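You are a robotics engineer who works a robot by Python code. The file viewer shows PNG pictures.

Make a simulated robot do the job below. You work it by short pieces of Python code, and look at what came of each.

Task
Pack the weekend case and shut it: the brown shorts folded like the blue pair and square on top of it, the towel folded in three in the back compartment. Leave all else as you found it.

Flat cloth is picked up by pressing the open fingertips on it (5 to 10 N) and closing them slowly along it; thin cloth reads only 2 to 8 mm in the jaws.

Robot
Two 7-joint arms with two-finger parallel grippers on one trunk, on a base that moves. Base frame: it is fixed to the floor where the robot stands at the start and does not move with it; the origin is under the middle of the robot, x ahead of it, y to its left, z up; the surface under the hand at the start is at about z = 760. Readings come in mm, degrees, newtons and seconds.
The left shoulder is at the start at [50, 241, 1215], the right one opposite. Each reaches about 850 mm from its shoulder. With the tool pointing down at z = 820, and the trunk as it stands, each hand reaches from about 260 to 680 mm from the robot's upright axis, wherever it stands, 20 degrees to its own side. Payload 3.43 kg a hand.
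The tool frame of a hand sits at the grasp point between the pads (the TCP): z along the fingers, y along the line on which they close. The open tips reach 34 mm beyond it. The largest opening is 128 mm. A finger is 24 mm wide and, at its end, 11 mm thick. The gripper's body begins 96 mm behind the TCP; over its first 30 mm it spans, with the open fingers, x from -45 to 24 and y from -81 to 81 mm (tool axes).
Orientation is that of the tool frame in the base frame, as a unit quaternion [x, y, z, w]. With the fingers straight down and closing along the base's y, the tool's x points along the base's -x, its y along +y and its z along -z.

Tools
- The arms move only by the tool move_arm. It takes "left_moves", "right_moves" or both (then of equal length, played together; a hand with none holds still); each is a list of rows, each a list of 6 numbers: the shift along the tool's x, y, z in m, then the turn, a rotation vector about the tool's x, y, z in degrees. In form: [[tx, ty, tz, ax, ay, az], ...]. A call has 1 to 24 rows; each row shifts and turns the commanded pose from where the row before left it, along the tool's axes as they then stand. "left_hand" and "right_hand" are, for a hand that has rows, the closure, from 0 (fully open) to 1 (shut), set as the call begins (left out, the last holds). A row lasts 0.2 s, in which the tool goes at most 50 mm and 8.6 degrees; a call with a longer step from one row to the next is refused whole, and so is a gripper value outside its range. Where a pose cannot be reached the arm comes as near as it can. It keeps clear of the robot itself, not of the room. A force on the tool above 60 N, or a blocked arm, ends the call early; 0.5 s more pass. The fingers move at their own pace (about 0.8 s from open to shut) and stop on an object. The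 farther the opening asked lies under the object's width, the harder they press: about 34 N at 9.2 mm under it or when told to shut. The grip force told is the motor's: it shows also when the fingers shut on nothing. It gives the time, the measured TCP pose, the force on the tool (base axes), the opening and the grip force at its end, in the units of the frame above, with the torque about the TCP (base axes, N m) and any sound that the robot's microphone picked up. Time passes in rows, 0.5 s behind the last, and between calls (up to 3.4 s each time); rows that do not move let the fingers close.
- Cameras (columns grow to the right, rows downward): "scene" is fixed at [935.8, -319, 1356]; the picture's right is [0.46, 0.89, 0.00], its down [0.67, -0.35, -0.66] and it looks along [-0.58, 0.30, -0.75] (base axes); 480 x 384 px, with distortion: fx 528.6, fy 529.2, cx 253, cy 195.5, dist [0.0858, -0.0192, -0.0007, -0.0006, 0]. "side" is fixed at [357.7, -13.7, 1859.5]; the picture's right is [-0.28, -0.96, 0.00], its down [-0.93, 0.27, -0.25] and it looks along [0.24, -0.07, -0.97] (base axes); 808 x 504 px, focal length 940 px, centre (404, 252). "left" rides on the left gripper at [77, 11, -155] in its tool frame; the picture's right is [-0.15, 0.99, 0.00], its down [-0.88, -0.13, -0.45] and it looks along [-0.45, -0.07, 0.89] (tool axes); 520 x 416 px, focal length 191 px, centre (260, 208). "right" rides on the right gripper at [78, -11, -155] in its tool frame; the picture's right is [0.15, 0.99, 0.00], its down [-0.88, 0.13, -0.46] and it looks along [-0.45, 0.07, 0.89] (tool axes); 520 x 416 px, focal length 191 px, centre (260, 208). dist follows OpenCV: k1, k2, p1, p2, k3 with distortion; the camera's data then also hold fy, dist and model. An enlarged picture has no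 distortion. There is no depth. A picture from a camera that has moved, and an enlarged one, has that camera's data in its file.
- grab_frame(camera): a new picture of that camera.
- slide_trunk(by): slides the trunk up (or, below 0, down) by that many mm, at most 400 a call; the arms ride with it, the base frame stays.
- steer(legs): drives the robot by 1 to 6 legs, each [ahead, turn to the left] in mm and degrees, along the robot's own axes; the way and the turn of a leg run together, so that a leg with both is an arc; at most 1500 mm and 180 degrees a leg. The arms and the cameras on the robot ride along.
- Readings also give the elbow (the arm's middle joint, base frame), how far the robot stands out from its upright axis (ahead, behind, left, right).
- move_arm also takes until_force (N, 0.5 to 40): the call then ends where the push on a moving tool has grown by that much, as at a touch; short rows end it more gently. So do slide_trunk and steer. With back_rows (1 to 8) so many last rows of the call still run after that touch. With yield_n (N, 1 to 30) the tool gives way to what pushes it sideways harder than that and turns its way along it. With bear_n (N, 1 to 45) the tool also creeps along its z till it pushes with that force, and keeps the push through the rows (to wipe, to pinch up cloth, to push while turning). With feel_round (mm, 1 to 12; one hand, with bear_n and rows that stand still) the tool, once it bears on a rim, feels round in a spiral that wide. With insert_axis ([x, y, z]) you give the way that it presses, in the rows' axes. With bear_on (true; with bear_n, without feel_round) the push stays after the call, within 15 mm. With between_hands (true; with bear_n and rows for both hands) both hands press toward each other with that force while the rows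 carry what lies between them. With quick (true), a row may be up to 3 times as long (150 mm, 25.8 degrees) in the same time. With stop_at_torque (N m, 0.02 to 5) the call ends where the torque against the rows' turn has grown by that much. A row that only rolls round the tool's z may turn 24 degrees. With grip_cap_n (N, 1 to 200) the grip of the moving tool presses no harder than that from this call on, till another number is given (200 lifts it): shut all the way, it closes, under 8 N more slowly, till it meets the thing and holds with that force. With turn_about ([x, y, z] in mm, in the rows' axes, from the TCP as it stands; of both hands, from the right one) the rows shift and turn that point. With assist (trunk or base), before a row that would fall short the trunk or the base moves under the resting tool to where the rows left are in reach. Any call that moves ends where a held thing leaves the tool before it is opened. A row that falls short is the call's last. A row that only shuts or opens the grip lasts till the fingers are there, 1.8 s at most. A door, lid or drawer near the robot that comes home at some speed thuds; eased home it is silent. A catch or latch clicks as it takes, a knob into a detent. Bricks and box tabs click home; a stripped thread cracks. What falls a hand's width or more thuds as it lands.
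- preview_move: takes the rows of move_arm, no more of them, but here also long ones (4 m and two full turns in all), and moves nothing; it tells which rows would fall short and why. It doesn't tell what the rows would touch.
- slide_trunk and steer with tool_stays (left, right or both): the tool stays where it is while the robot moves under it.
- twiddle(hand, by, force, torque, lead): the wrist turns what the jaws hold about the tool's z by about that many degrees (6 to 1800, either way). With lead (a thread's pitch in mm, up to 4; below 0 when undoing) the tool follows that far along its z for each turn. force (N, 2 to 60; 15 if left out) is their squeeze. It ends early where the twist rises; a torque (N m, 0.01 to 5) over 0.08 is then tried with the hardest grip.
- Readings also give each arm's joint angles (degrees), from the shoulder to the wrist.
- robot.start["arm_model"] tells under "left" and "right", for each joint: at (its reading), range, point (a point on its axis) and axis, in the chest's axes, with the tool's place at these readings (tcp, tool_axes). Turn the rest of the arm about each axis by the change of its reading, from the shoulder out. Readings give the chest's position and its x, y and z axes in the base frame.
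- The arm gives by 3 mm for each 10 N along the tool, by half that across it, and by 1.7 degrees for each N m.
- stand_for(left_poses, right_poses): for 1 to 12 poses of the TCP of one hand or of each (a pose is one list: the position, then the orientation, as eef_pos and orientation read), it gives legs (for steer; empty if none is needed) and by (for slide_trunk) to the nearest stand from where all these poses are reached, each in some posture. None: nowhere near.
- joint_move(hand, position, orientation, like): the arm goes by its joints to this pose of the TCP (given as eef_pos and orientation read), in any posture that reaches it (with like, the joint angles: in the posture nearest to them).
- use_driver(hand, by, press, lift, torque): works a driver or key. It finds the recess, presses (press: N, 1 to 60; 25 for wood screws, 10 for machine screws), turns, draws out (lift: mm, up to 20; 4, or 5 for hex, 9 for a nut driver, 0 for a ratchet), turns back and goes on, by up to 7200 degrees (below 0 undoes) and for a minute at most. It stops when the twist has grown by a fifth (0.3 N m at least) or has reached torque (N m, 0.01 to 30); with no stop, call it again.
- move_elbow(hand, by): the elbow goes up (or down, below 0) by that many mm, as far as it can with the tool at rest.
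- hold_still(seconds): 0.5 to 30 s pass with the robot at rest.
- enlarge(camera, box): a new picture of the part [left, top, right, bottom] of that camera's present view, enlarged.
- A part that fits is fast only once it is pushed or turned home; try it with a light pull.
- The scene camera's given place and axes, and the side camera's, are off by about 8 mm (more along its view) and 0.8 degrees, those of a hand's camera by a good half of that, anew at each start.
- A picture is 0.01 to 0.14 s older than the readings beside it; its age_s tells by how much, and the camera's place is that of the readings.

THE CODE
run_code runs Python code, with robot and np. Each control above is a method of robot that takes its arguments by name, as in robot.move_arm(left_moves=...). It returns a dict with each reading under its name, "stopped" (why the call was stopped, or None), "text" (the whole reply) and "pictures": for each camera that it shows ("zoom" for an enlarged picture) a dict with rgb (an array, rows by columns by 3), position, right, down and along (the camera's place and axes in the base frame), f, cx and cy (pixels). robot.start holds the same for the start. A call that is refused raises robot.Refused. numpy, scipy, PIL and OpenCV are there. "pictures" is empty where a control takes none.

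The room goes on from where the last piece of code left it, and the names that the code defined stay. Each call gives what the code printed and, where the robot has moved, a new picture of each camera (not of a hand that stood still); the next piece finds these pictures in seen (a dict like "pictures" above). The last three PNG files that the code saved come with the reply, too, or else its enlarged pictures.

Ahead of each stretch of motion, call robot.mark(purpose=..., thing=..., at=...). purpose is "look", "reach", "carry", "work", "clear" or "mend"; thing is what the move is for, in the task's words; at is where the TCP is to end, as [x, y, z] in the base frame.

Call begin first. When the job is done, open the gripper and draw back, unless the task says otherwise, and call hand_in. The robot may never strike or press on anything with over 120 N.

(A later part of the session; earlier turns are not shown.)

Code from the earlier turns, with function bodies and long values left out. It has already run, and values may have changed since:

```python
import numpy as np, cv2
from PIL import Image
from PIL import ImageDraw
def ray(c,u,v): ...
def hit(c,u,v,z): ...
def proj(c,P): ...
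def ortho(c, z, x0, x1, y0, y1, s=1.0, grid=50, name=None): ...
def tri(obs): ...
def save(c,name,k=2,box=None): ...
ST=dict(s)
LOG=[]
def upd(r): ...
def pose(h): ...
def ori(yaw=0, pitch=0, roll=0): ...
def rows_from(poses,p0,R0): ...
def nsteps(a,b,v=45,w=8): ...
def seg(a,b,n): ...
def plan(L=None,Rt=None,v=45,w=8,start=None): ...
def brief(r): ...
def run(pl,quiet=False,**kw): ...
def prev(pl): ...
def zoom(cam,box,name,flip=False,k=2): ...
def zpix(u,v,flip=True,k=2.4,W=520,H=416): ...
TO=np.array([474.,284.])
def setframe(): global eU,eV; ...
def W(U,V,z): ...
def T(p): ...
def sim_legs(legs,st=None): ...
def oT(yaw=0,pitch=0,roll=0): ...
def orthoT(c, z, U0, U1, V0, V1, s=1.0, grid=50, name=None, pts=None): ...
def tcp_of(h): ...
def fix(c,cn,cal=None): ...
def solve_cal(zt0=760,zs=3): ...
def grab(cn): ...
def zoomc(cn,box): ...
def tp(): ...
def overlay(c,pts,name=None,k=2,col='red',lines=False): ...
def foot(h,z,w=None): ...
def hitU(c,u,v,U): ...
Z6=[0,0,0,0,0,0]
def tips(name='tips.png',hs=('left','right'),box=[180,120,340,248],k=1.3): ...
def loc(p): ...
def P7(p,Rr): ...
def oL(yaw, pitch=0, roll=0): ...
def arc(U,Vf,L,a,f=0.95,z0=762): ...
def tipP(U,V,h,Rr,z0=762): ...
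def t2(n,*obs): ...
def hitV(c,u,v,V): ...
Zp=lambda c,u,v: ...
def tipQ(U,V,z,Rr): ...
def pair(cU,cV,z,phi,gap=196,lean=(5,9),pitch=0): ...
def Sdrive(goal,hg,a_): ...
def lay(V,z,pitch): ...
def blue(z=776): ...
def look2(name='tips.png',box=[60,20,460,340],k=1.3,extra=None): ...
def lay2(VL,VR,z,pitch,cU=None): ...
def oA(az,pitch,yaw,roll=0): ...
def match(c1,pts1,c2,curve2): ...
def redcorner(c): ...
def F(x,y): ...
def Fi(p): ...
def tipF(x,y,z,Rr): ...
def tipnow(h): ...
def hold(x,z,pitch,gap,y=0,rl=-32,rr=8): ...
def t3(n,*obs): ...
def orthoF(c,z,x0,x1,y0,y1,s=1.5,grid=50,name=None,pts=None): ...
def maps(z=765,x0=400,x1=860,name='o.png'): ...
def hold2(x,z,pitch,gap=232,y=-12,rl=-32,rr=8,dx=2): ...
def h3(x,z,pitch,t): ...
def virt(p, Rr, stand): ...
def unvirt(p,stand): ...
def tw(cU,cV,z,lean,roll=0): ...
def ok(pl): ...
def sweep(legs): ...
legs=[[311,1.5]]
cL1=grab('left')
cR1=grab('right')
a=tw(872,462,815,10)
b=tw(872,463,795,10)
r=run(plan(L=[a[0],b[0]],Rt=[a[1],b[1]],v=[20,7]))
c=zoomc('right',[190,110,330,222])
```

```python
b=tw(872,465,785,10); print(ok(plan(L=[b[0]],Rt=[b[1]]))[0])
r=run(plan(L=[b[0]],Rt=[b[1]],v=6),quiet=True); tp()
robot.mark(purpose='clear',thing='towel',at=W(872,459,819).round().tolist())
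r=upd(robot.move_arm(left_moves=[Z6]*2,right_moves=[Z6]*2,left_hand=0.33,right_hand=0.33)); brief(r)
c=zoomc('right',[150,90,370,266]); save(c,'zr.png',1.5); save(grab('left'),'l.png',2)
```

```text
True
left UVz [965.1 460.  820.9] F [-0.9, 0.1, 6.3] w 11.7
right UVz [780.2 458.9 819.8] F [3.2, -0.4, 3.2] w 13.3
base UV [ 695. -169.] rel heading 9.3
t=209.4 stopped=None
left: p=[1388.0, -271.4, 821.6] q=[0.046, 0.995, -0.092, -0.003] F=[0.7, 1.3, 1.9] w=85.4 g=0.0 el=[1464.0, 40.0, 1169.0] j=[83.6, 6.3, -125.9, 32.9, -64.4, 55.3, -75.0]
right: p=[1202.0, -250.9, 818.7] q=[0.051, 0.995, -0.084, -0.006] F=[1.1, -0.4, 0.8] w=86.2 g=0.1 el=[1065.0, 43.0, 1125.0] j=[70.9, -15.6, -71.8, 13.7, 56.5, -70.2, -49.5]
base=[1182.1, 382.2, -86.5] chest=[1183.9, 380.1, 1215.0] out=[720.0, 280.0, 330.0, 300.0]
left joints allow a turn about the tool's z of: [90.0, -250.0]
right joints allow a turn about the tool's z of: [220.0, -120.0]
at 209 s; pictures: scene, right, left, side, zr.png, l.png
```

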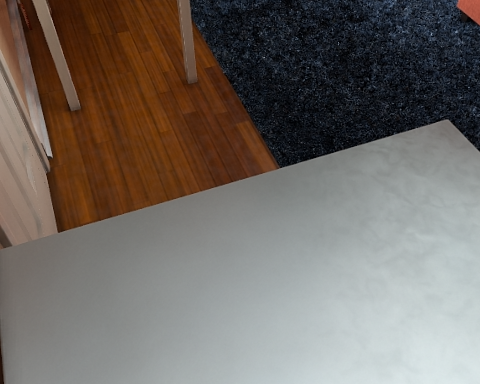

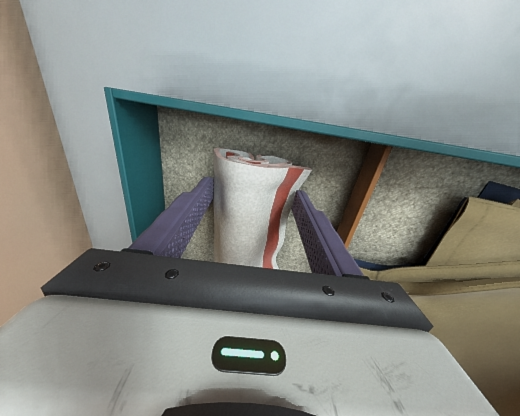

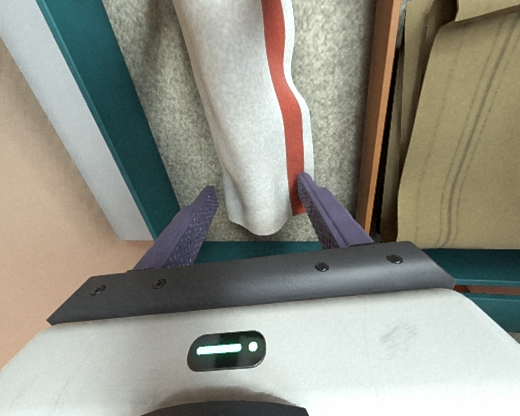

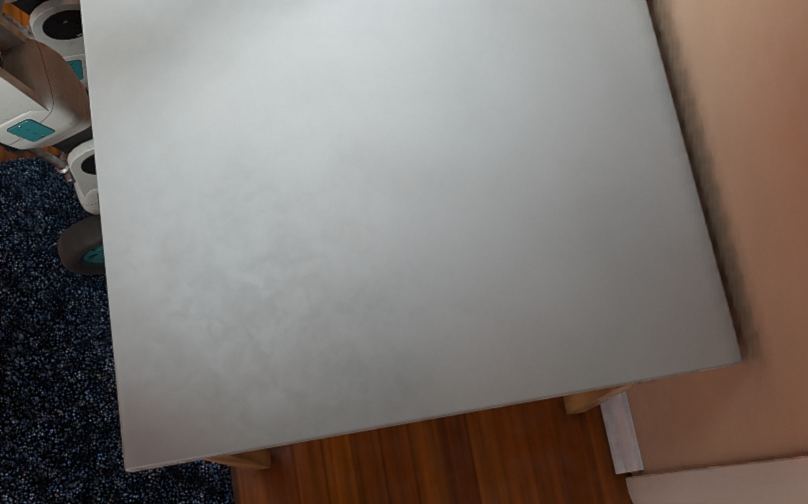

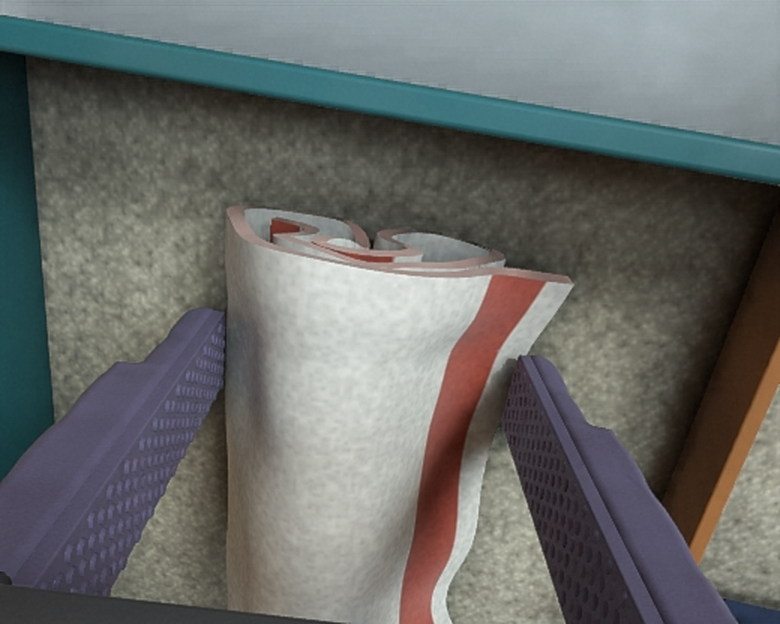

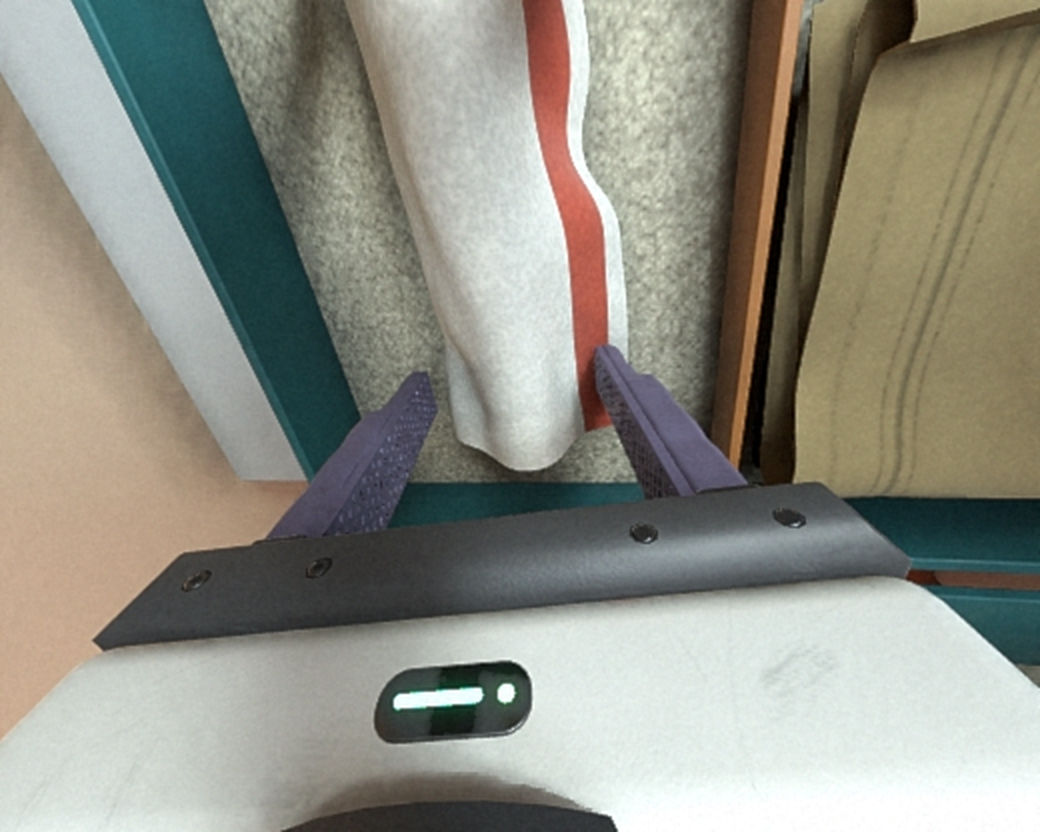

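```python
cR2=grab('right'); cL2=grab('left')
z1=zoomc('right',[210,120,315,204]); save(z1,'zr.png',2)
print(T(z1['position']).round(), T(tipnow('right')).round(), T(tipnow('left')).round())
def section(c,U,V0,V1,z0,z1_,s=8,name='sec.png'):
    Vs=np.arange(V1,V0,-1/s); Zs=np.arange(z1_,z0,-1/s); ZZ,VV=np.meshgrid(Zs,Vs,indexing='ij')
    X=TO[0]+U*eU[0]+VV*eV[0]; Y=TO[1]+U*eU[1]+VV*eV[1]
    uv=proj(c,np.stack([X,Y,ZZ],-1)).astype(np.float32)
    I=Image.fromarray(cv2.remap(c['rgb'],uv[...,0],uv[...,1],cv2.INTER_CUBIC)); d=ImageDraw.Draw(I,'RGBA')
    for v in range(int(np.ceil(V0/10)*10),int(V1),10):
        x=(V1-v)*s; d.line([(x,0),(x,I.height)],fill=(0,255,255,60)); d.text((x+2,2),str(v),fill=(255,255,0,255))
    for z in range(int(np.ceil(z0/10)*10),int(z1_),10):
        y=(z1_-z)*s; d.line([(0,y),(I.width,y)],fill=(0,255,255,60)); d.text((2,y-11),str(z),fill=(255,255,0,255))
    I.save(name)
print([T(hit(z1,u,v,769)).round() for u,v in [(100,150),(200,160),(300,175),(380,190)]])
o1=orthoT(cL2,778,700,1060,350,590,2.5,grid=20,name='o1.png')
o2=orthoT(cR2,778,700,1060,350,590,2.5,grid=20,name='o2.png')
```

```text
[699. 438. 974.] [778. 464. 785.] [966. 466. 788.]
[array([741., 498., 769.]), array([739., 476., 769.]), array([738., 454., 769.]), array([738., 437., 769.])]
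at 209 s; pictures: zr.png, o1.png, o2.png
```

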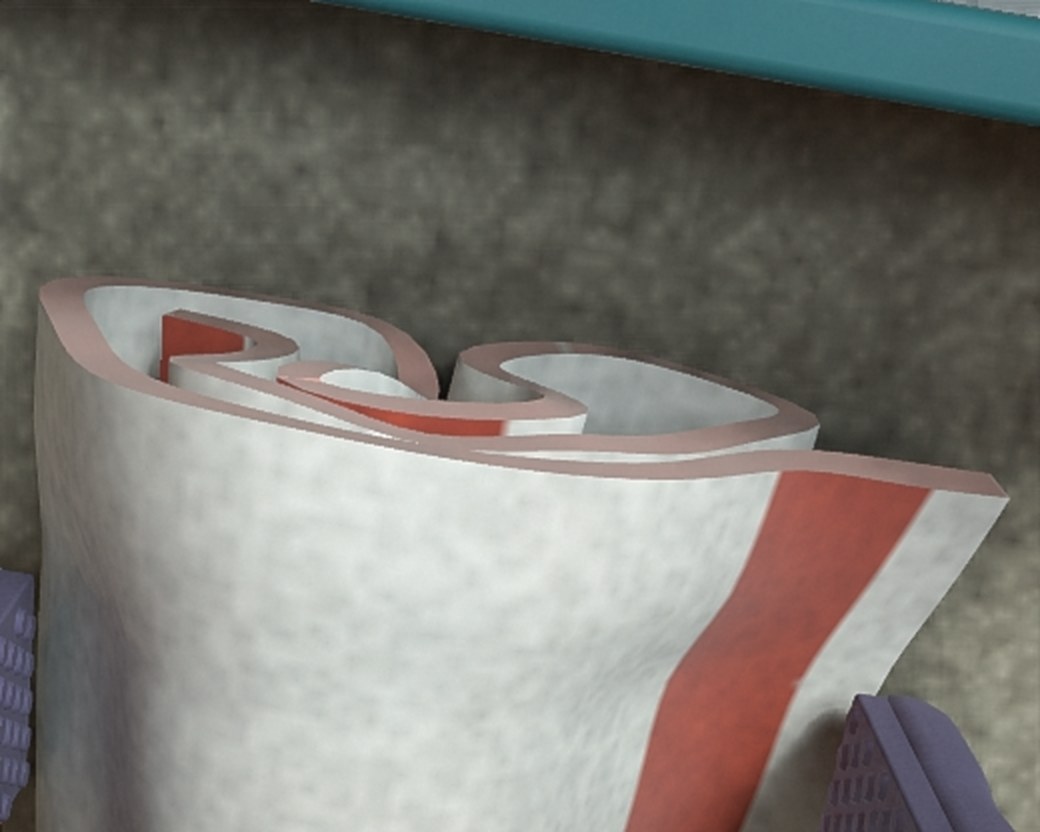

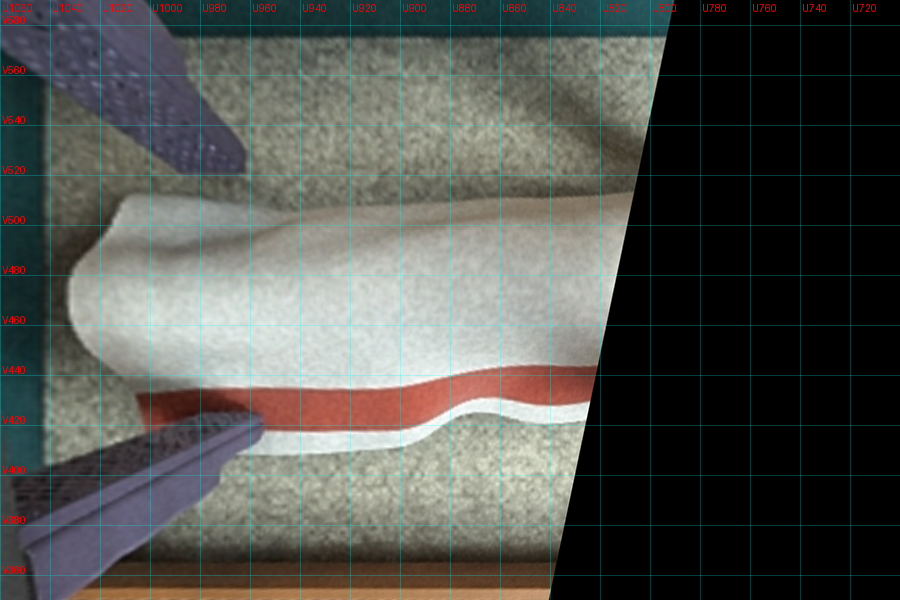

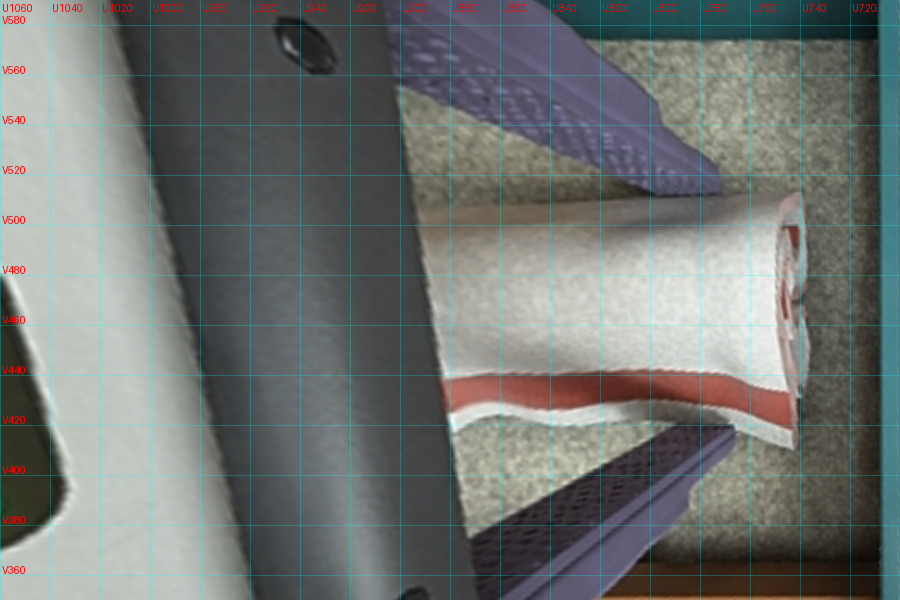

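```python
def edge(U,V,z,lean,off=11):
    # shut jaws: the near finger's outer end edge at (U,V,z)
    O=oL(90,lean); l=np.radians(lean); return tipQ(U,V+off*np.cos(l),z+off*np.sin(l),O)
for V_,leans in ((496,(14,16,18,20,22)),(525,(20,22,24,26,28,30)),(550,(26,28,30,32,34,36,38))):
    for ln in leans:
        g,t=ok(plan(L=[edge(955,V_,774,ln)],Rt=[edge(795,V_,774,ln)]))
        if g: print(V_,ln); break
    else: print(V_,t)
print([ (k,v) for r in LOG[-40:] for k,v in r.items() if k=='text' and 'bear' in v][-2:])
```

```text
496 right hand would fall short: row 2 (row 2: the arm would meet the robot's body; short by 20.0 mm and 6.0 degrees; the last pose is in reach with the trunk moved by -50.0 mm; with assist the robot looks for a place from which the rows are in reach)
525 right hand would fall short: row 3 (row 3: the arm would meet the robot's body; short by 21.0 mm and 7.0 degrees; the last pose is in reach with the trunk moved by -50.0 mm; with assist the robot looks for a place from which the rows are in reach)
550 right hand would fall short: row 4 (row 4: the arm would meet the robot's body; short by 20.0 mm and 7.0 degrees; the last pose is in reach with the trunk moved by -50.0 mm; with assist the robot looks for a place from which the rows are in reach)
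[]
at 209 s; pictures: scene, side
```

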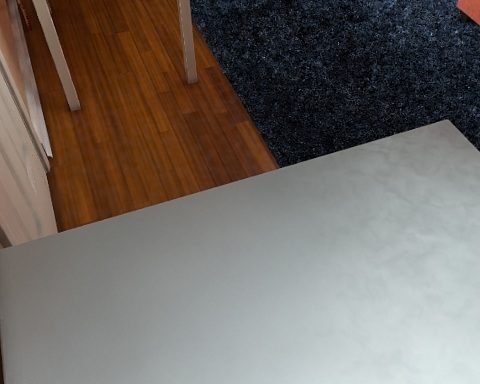

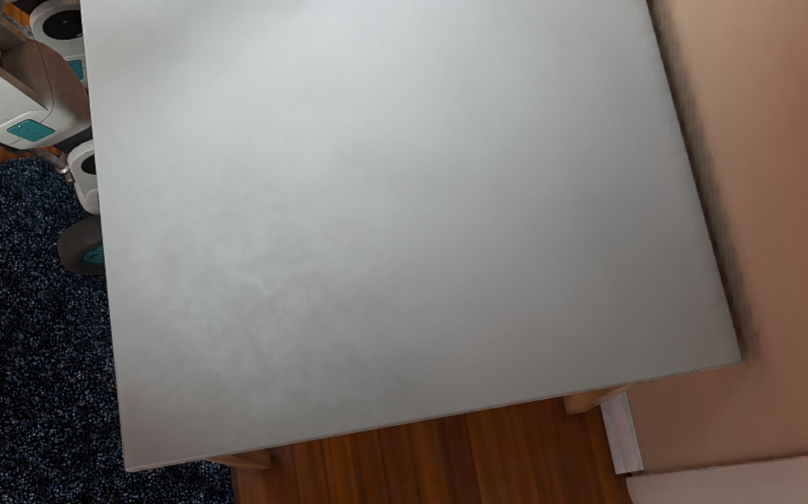

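```python
for UL,UR in ((965,779),(960,780)):
  for V_,leans in ((496,(14,16,18,20,22,24)),(525,(20,22,24,26,28,30,32)),(550,(26,28,30,32,34,36,38,40))):
    for ln in leans:
        g,t=ok(plan(L=[edge(UL,V_,774,ln)],Rt=[edge(UR,V_,774,ln)]))
        if g: print(UL,UR,V_,ln); break
    else: print(V_,t)
```

```text
965 779 496 22
965 779 525 28
965 779 550 36
960 780 496 22
960 780 525 28
960 780 550 38
at 209 s; pictures: scene, side
```

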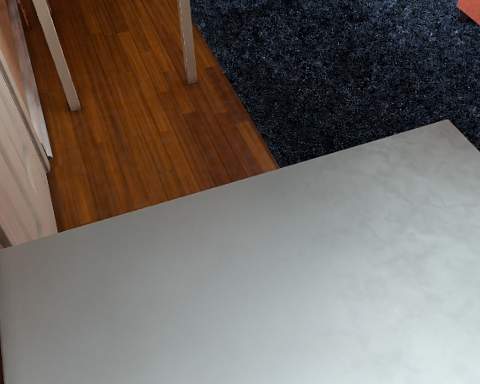

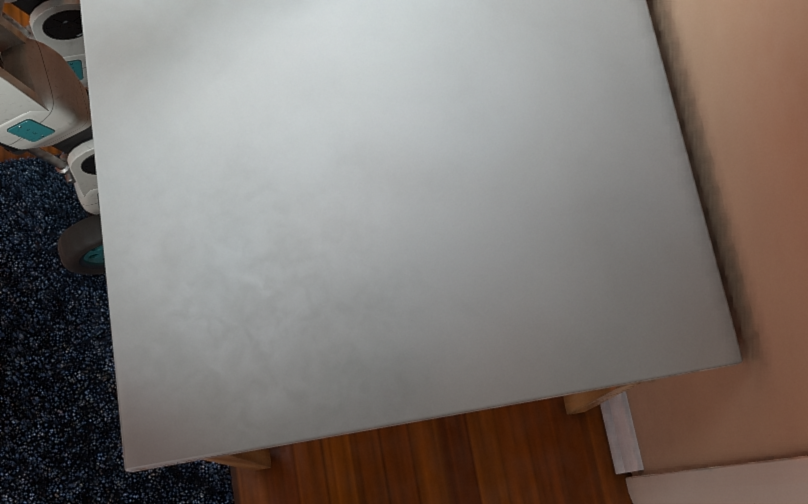

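```python
robot.mark(purpose='mend',thing='towel',at=W(872,494,812).round().tolist())
a=tw(872,466,822,11); b=tw(872,482,840,16)
r=run(plan(L=[a[0],b[0]],Rt=[a[1],b[1]],v=25),quiet=True)
cR3=fix(r['pictures']['right'],'right') if r['pictures'] else grab('right'); cL3=grab('left'); z3=zoomc('right',[200,110,340,222]); save(z3,'z3.png',1.5)
r=run(plan(L=[edge(965,497,832,23),edge(965,497,812,23)],Rt=[edge(779,497,832,23),edge(779,497,812,23)],v=[8,10],w=3),left_hand=1,right_hand=1); tp()
z4=zoomc('right',[200,130,340,242]); save(z4,'z4.png',1.5); cL4=grab('left'); save(cL4,'l.png',2)
```

```text
t=212.2 stopped=None
left: p=[1383.8, -304.2, 846.1] q=[0.05, 0.979, -0.197, -0.011] F=[-0.9, 0.8, 0.6] w=0.0 g=26.4 el=[1491.0, 42.0, 1189.0] j=[87.8, 11.4, -125.8, 45.1, -74.8, 42.4, -64.6]
right: p=[1199.7, -285.2, 846.8] q=[0.047, 0.978, -0.201, -0.009] F=[1.5, -1.6, -1.0] w=0.0 g=25.0 el=[1012.0, 30.0, 1109.0] j=[69.3, -5.3, -75.8, 37.2, 46.0, -68.7, -34.9]
base=[1182.1, 382.2, -86.5] chest=[1183.9, 380.1, 1212.9] out=[720.0, 280.0, 360.0, 300.0]
left joints allow a turn about the tool's z of: [100.0, -240.0]
right joints allow a turn about the tool's z of: [220.0, -140.0]
left UVz [964.6 493.2 846.1] F [-0.9, 0.8, 0.6] w 0.0
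right UVz [779.5 492.9 846.8] F [1.5, -1.6, -1.0] w 0.0
base UV [ 695. -169.] rel heading 9.3
at 212 s; pictures: scene, right, left, side, z3.png, z4.png, l.png
```

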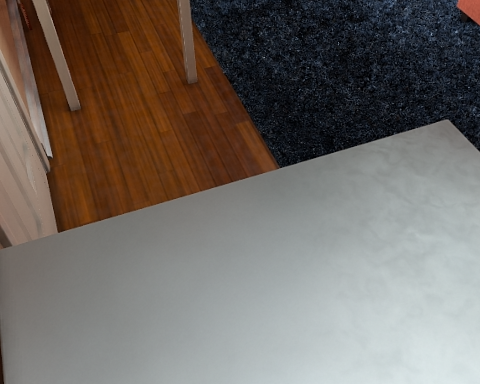

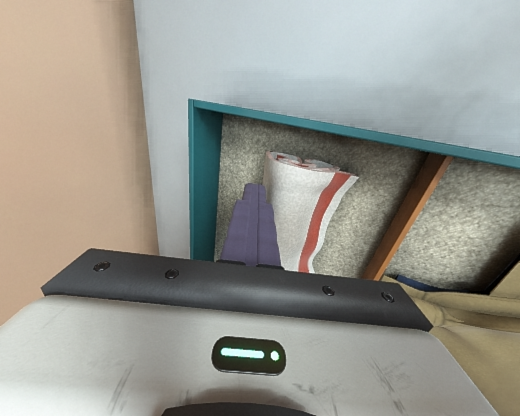

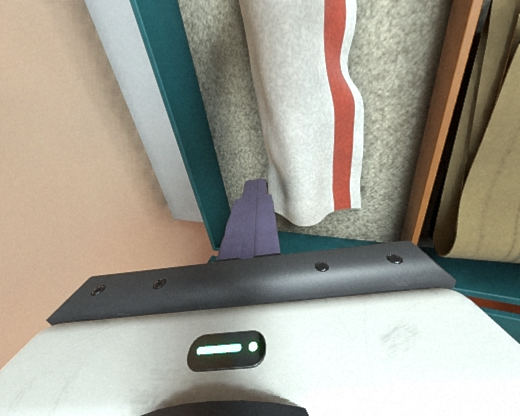

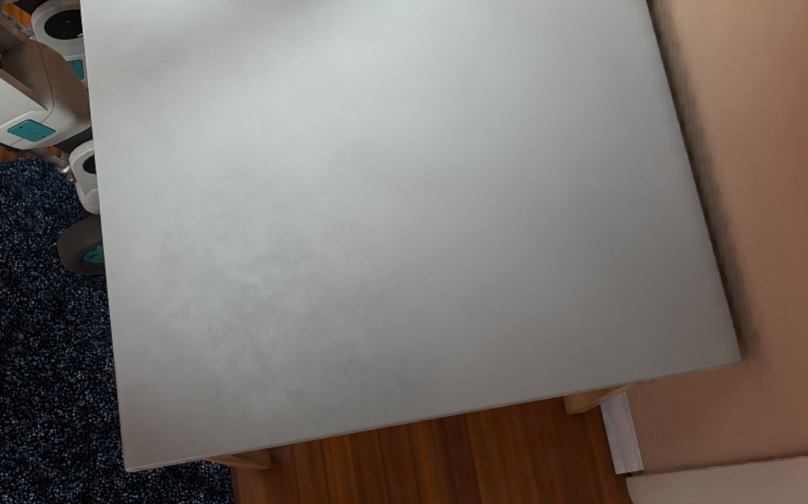

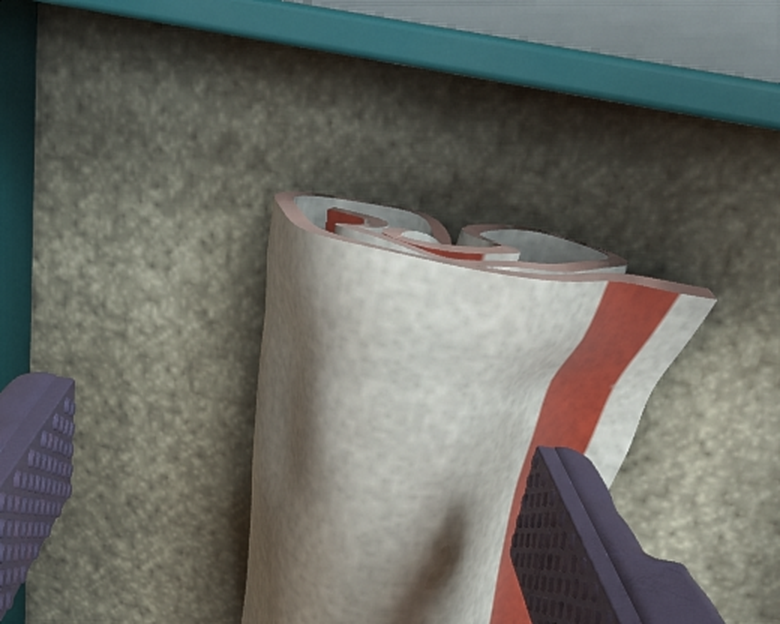

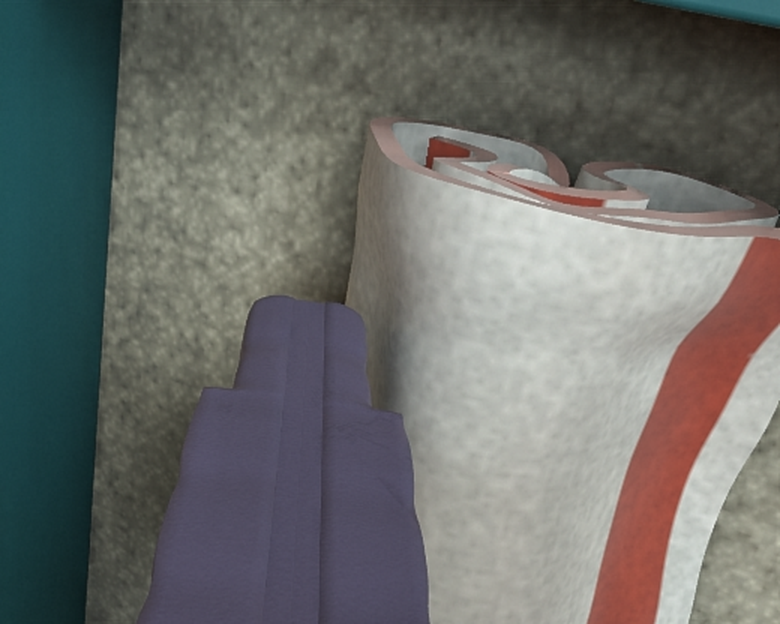

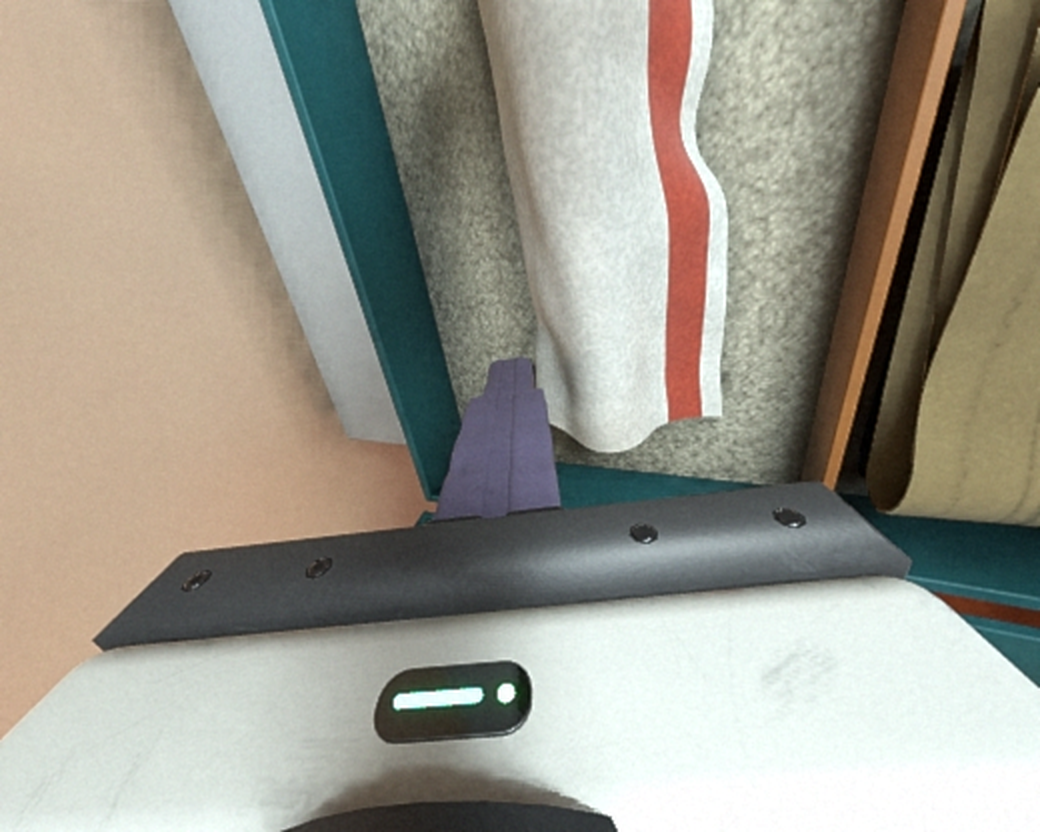

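```python
cR4=grab('right')
print(T(cL4['position']).round(),T(cR4['position']).round(),'elbow',T(ST['left_elbow']).round())
for z in (775,790):
    print(z,'L far edge',[T(hit(cL4,u/2,v/2,z)).round().tolist() for u,v in [(482,0),(505,150),(535,310),(552,425)]],'R',[T(hit(z4,u/1.5,v/1.5,z)).round().tolist() for u,v in [(370,122),(346,300)]])
a=orthoT(cL4,778,700,1060,350,590,2.5,grid=20,name='o1.png'); b=orthoT(cL3,778,700,1060,350,590,2.5,grid=20,name='o2.png')
```

```text
[893. 420. 984.] [699. 437. 993.] elbow [1036.  138. 1189.]
775 L far edge [[806.0, 512.0, 775.0], [860.0, 511.0, 775.0], [939.0, 506.0, 775.0], [1016.0, 505.0, 775.0]] R [[741.0, 514.0, 775.0], [781.0, 512.0, 775.0]]
790 L far edge [[812.0, 505.0, 790.0], [862.0, 504.0, 790.0], [936.0, 500.0, 790.0], [1007.0, 499.0, 790.0]] R [[739.0, 509.0, 790.0], [776.0, 507.0, 790.0]]
at 212 s; pictures: o1.png, o2.png
```

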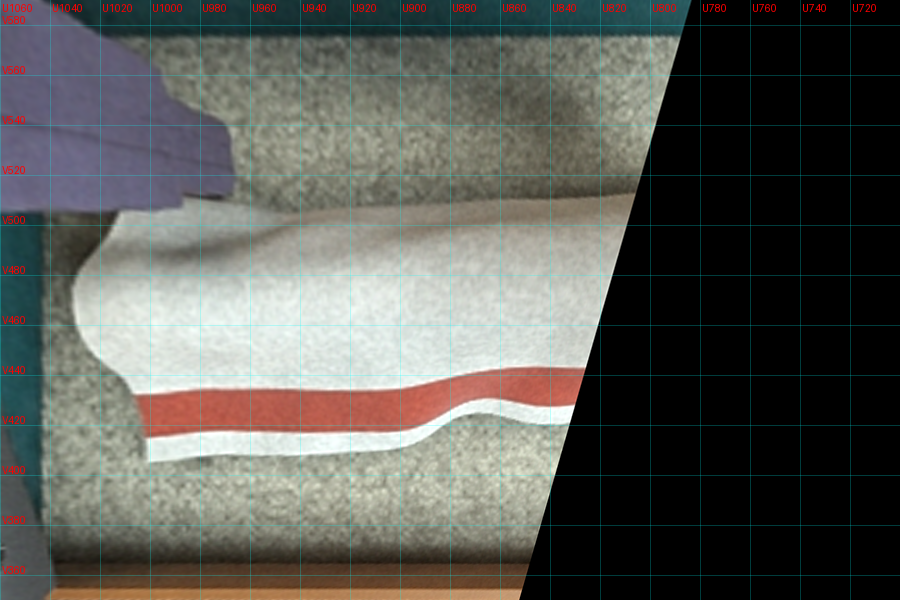

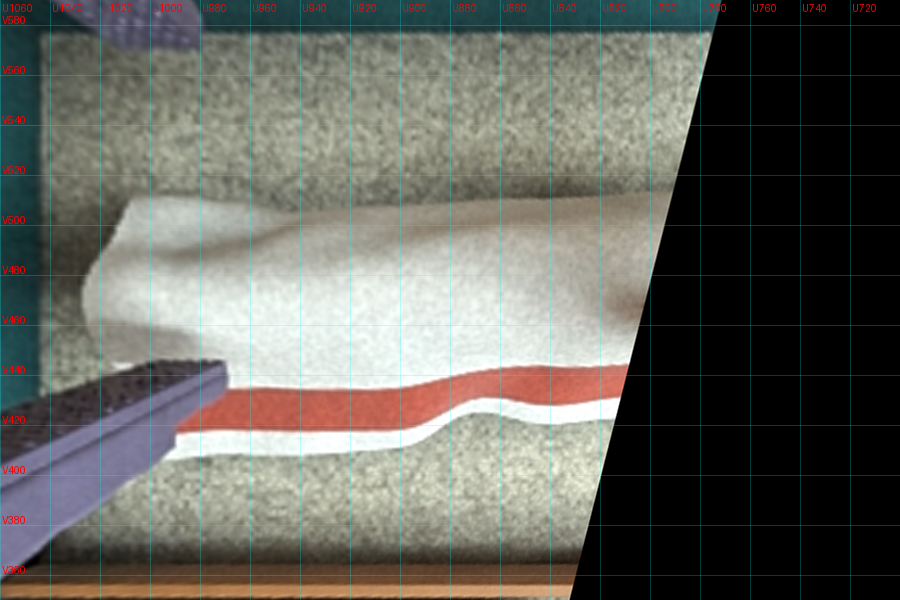

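```python
robot.mark(purpose='mend',thing='towel',at=W(872,488,812).round().tolist())
pl=plan(L=[edge(965,490,800,23),edge(965,490,779,23)],Rt=[edge(779,492,800,23),edge(779,492,779,23)],v=[12,8]); print(ok(pl)[0])
r=run(pl,quiet=True); tp()
r=upd(robot.move_arm(left_moves=[Z6]*3,right_moves=[Z6]*3,bear_n=6)); brief(r)
for h in('left','right'): print(h,T(tipnow(h)).round(1))
z4=zoomc('right',[200,120,360,248]); save(z4,'z4.png',1.5); cL4=grab('left'); save(cL4,'l.png',2)
```

```text
True
left UVz [965.7 487.1 815.5] F [-0.8, 0.6, 2.7] w 0.0
right UVz [779.3 489.6 815.9] F [1.2, -1.9, 1.4] w 0.0
base UV [ 695. -169.] rel heading 9.3
t=214.5 stopped=None
left: p=[1385.0, -298.5, 814.0] q=[0.05, 0.979, -0.197, -0.011] F=[-0.3, 1.5, 2.9] w=0.0 g=26.3 el=[1487.0, 43.0, 1169.0] j=[83.9, 10.6, -126.0, 42.6, -75.7, 39.8, -64.9]
right: p=[1199.7, -282.6, 812.3] q=[0.051, 0.978, -0.201, -0.01] F=[0.7, -0.7, 3.0] w=0.0 g=24.5 el=[1027.0, 39.0, 1097.0] j=[66.7, -8.3, -76.1, 30.4, 44.7, -63.7, -35.9]
base=[1182.1, 382.2, -86.5] chest=[1183.8, 380.7, 1213.0] out=[720.0, 280.0, 360.0, 300.0]
left joints allow a turn about the tool's z of: [100.0, -240.0]
right joints allow a turn about the tool's z of: [220.0, -140.0]
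left [965.1 500.6 782.6]
right [779.2 503.8 781.1]
at 215 s; pictures: scene, right, left, side, z4.png, l.png
```

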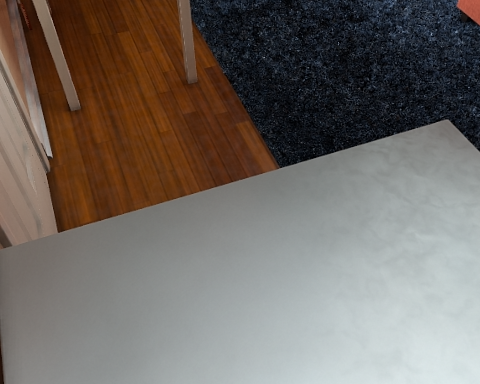

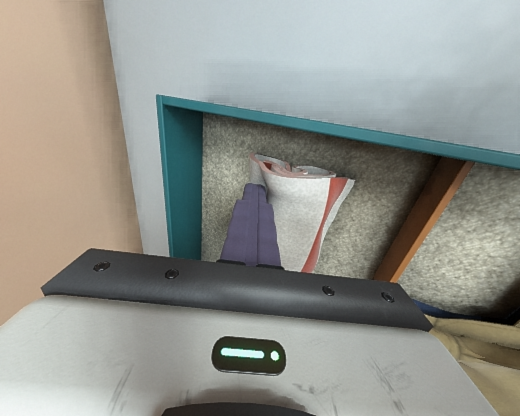

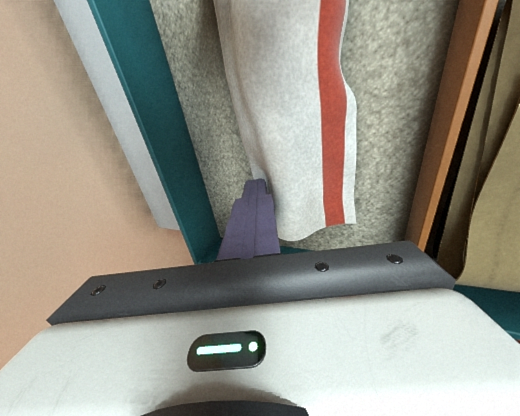

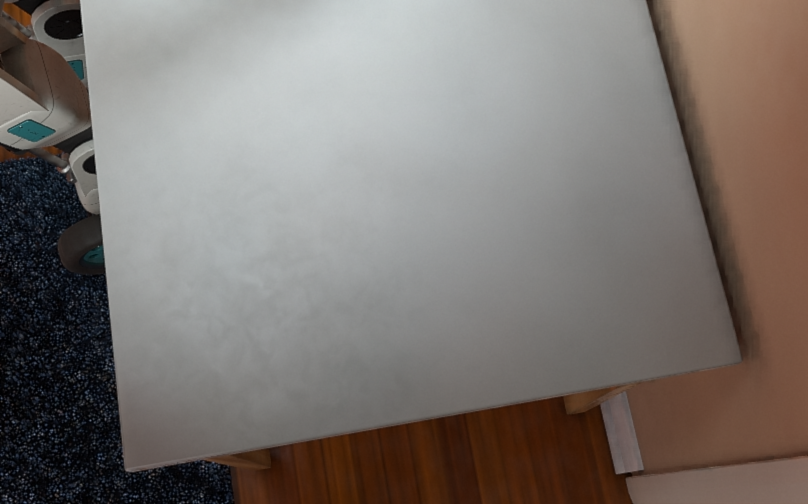

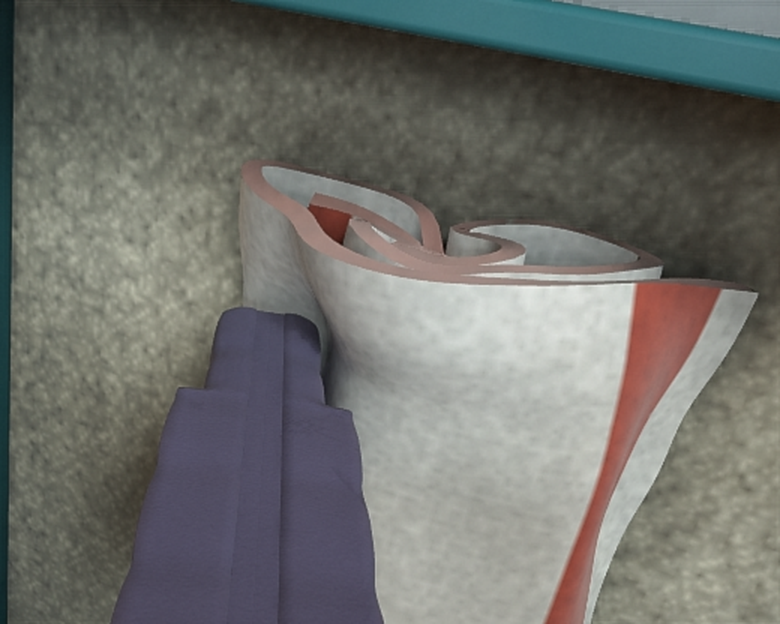

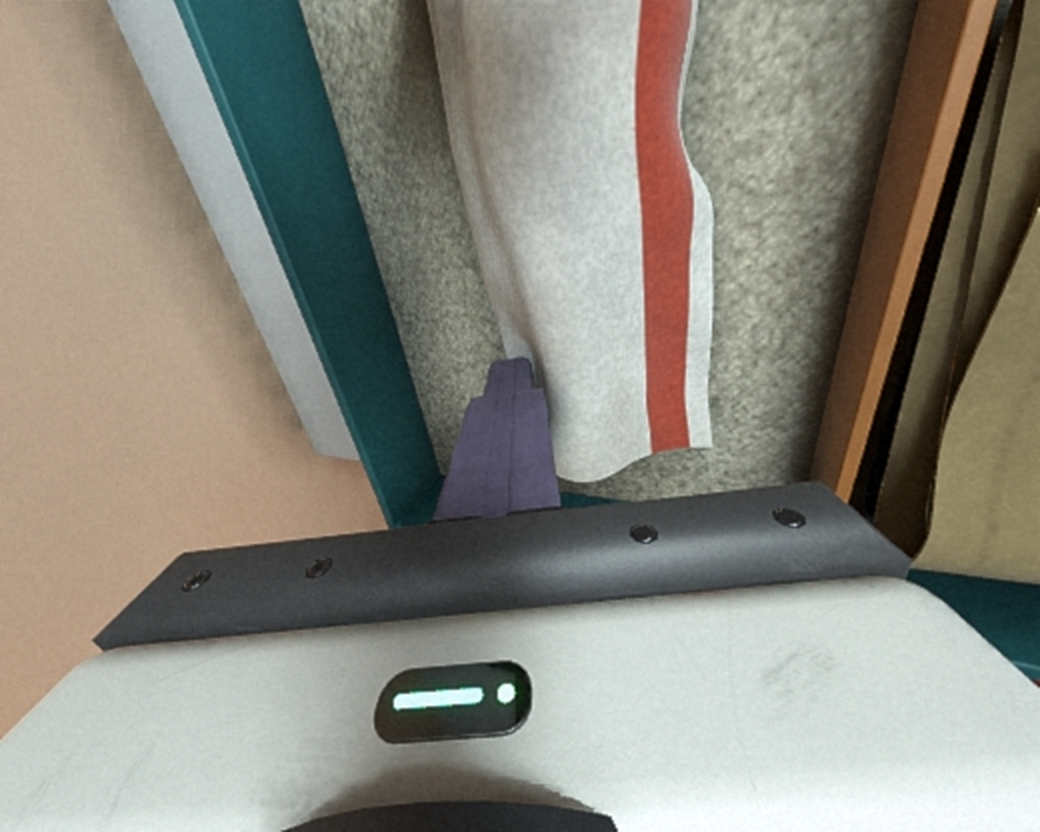

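```python
robot.mark(purpose='mend',thing='towel',at=W(872,512,812).round().tolist())
pl=plan(L=[edge(965,518,777,30)],Rt=[edge(779,520,776,30)],v=4,w=2); print(ok(pl)[0],len(pl['left_moves']))
r=run(pl,bear_n=6)
for h in('left','right'): print(h,T(tipnow(h)).round(1))
z4=zoomc('right',[200,120,390,272]); save(z4,'z4.png',1.5); cL4=grab('left'); save(cL4,'l.png',2)
```

```text
True 6
t=216.3 stopped=None
left: p=[1383.2, -321.5, 812.6] q=[0.049, 0.964, -0.259, -0.014] F=[0.2, 1.5, 1.5] w=0.0 g=26.3 el=[1485.0, 43.0, 1163.0] j=[83.0, 10.1, -128.2, 42.4, -80.4, 31.3, -59.7]
right: p=[1197.5, -305.0, 809.7] q=[0.049, 0.966, -0.254, -0.012] F=[0.7, -1.6, 1.0] w=0.0 g=25.1 el=[1034.0, 42.0, 1095.0] j=[66.2, -9.6, -78.1, 27.0, 40.2, -57.4, -33.5]
base=[1182.1, 382.2, -86.5] chest=[1184.0, 380.0, 1212.8] out=[740.0, 280.0, 350.0, 300.0]
left joints allow a turn about the tool's z of: [110.0, -230.0]
right joints allow a turn about the tool's z of: [210.0, -140.0]
left [965.7 527.6 783.2]
right [779.4 529.6 780.1]
at 217 s; pictures: scene, right, left, side, z4.png, l.png
```

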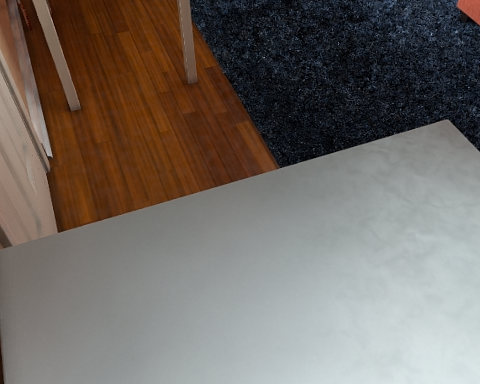

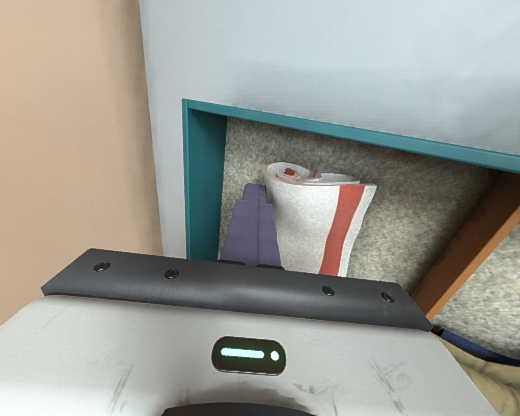

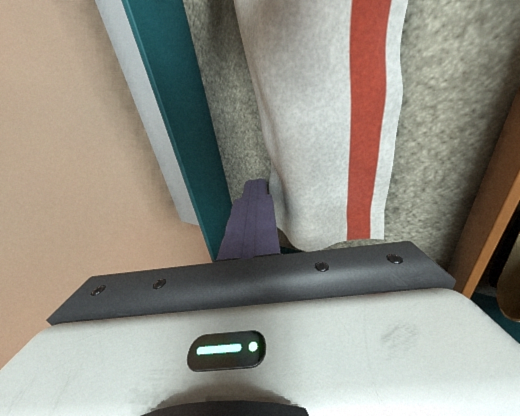

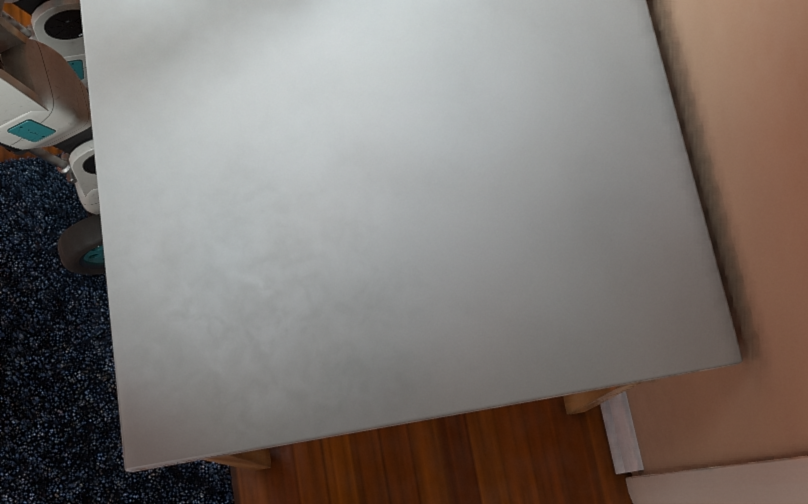

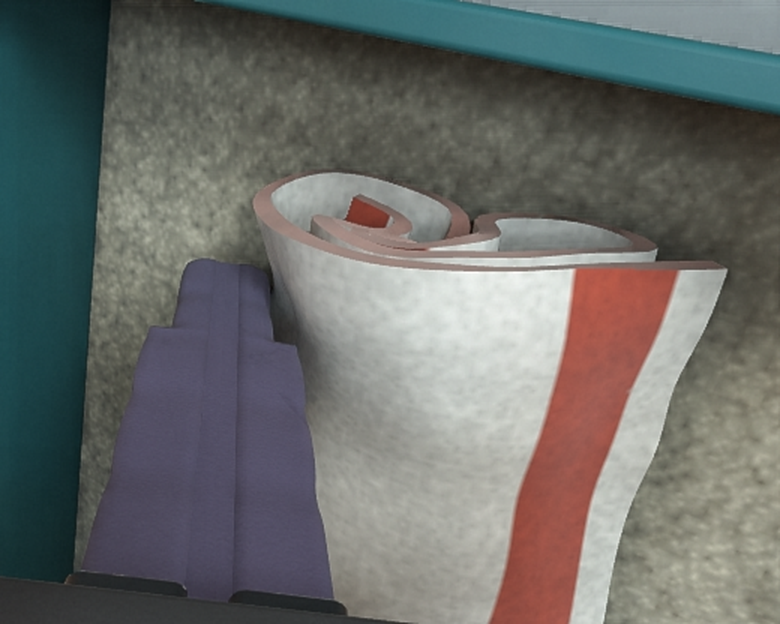

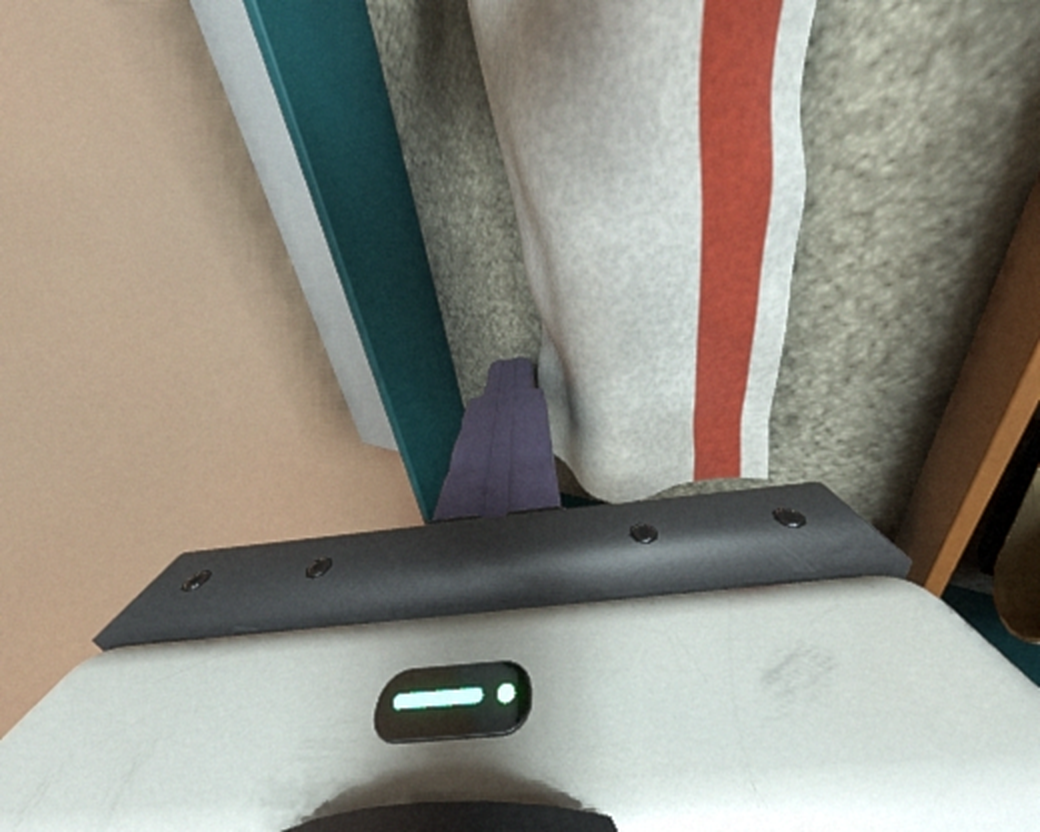

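```python
cR5=grab('right'); cL5=grab('left')
z5=zoomc('right',[255,130,385,234]); save(z5,'z5.png',2)
a=orthoT(cL5,778,700,1060,350,590,2.5,grid=20,name='o1.png'); b=orthoT(cR5,778,700,1060,350,590,2.5,grid=20,name='o2.png')
print(T(cR5['position']).round(),T(cL5['position']).round())
for r in LOG[-3:]: print([l for l in r['text'].split('\n') if 'mean' in l or 'bear' in l or 'push' in l])
# earlier pinch calls for reference
for r in LOG:
    if 'left_eef_pos' in r and r['t']>180 and r['t']<194: print(r['t'],T(r['left_eef_pos']).round(1),r['left_contact_force'],r['left_grip_width'],T(r['right_eef_pos']).round(1),r['right_contact_force'],r['right_grip_width'])
```

```text
[699. 441. 949.] [894. 420. 940.]
[]
['left_mean force: [-0.52, 1.07, 2.47]', 'right_mean force: [0.98, -1.25, 2.15]']
[]
181.0 [525.  167.6 823.6] [-1.7, 1.2, 1.4] 50.3 [316.4 107.  822.6] [0.8, -1.4, 1.5] 49.9
182.9 [502.  197.5 883.4] [-0.6, 1.9, 1.5] 90.1 [318.6 146.  883.4] [0.4, -1.9, 0.4] 90.1
184.2 [497.8 201.3 813.8] [-0.6, -0.9, 0.7] 80.3 [318.4 148.5 813.6] [0.7, -1.5, 1.4] 80.0
186.4 [497.5 201.6 804.4] [-0.4, 0.7, 7.8] 80.0 [318.5 148.9 804.3] [-0.8, -1.7, 8.5] 80.0
190.6 [496.4 201.6 806.4] [-2.5, 0.6, 7.8] 13.7 [319.2 149.3 804. ] [0.6, 0.2, 8.4] 16.0
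192.6 [492.  225.6 910.7] [-3.2, 2.1, -0.5] 13.3 [312.4 174.  910.6] [0.4, -2.2, -1.1] 15.2
at 217 s; pictures: z5.png, o1.png, o2.png
```

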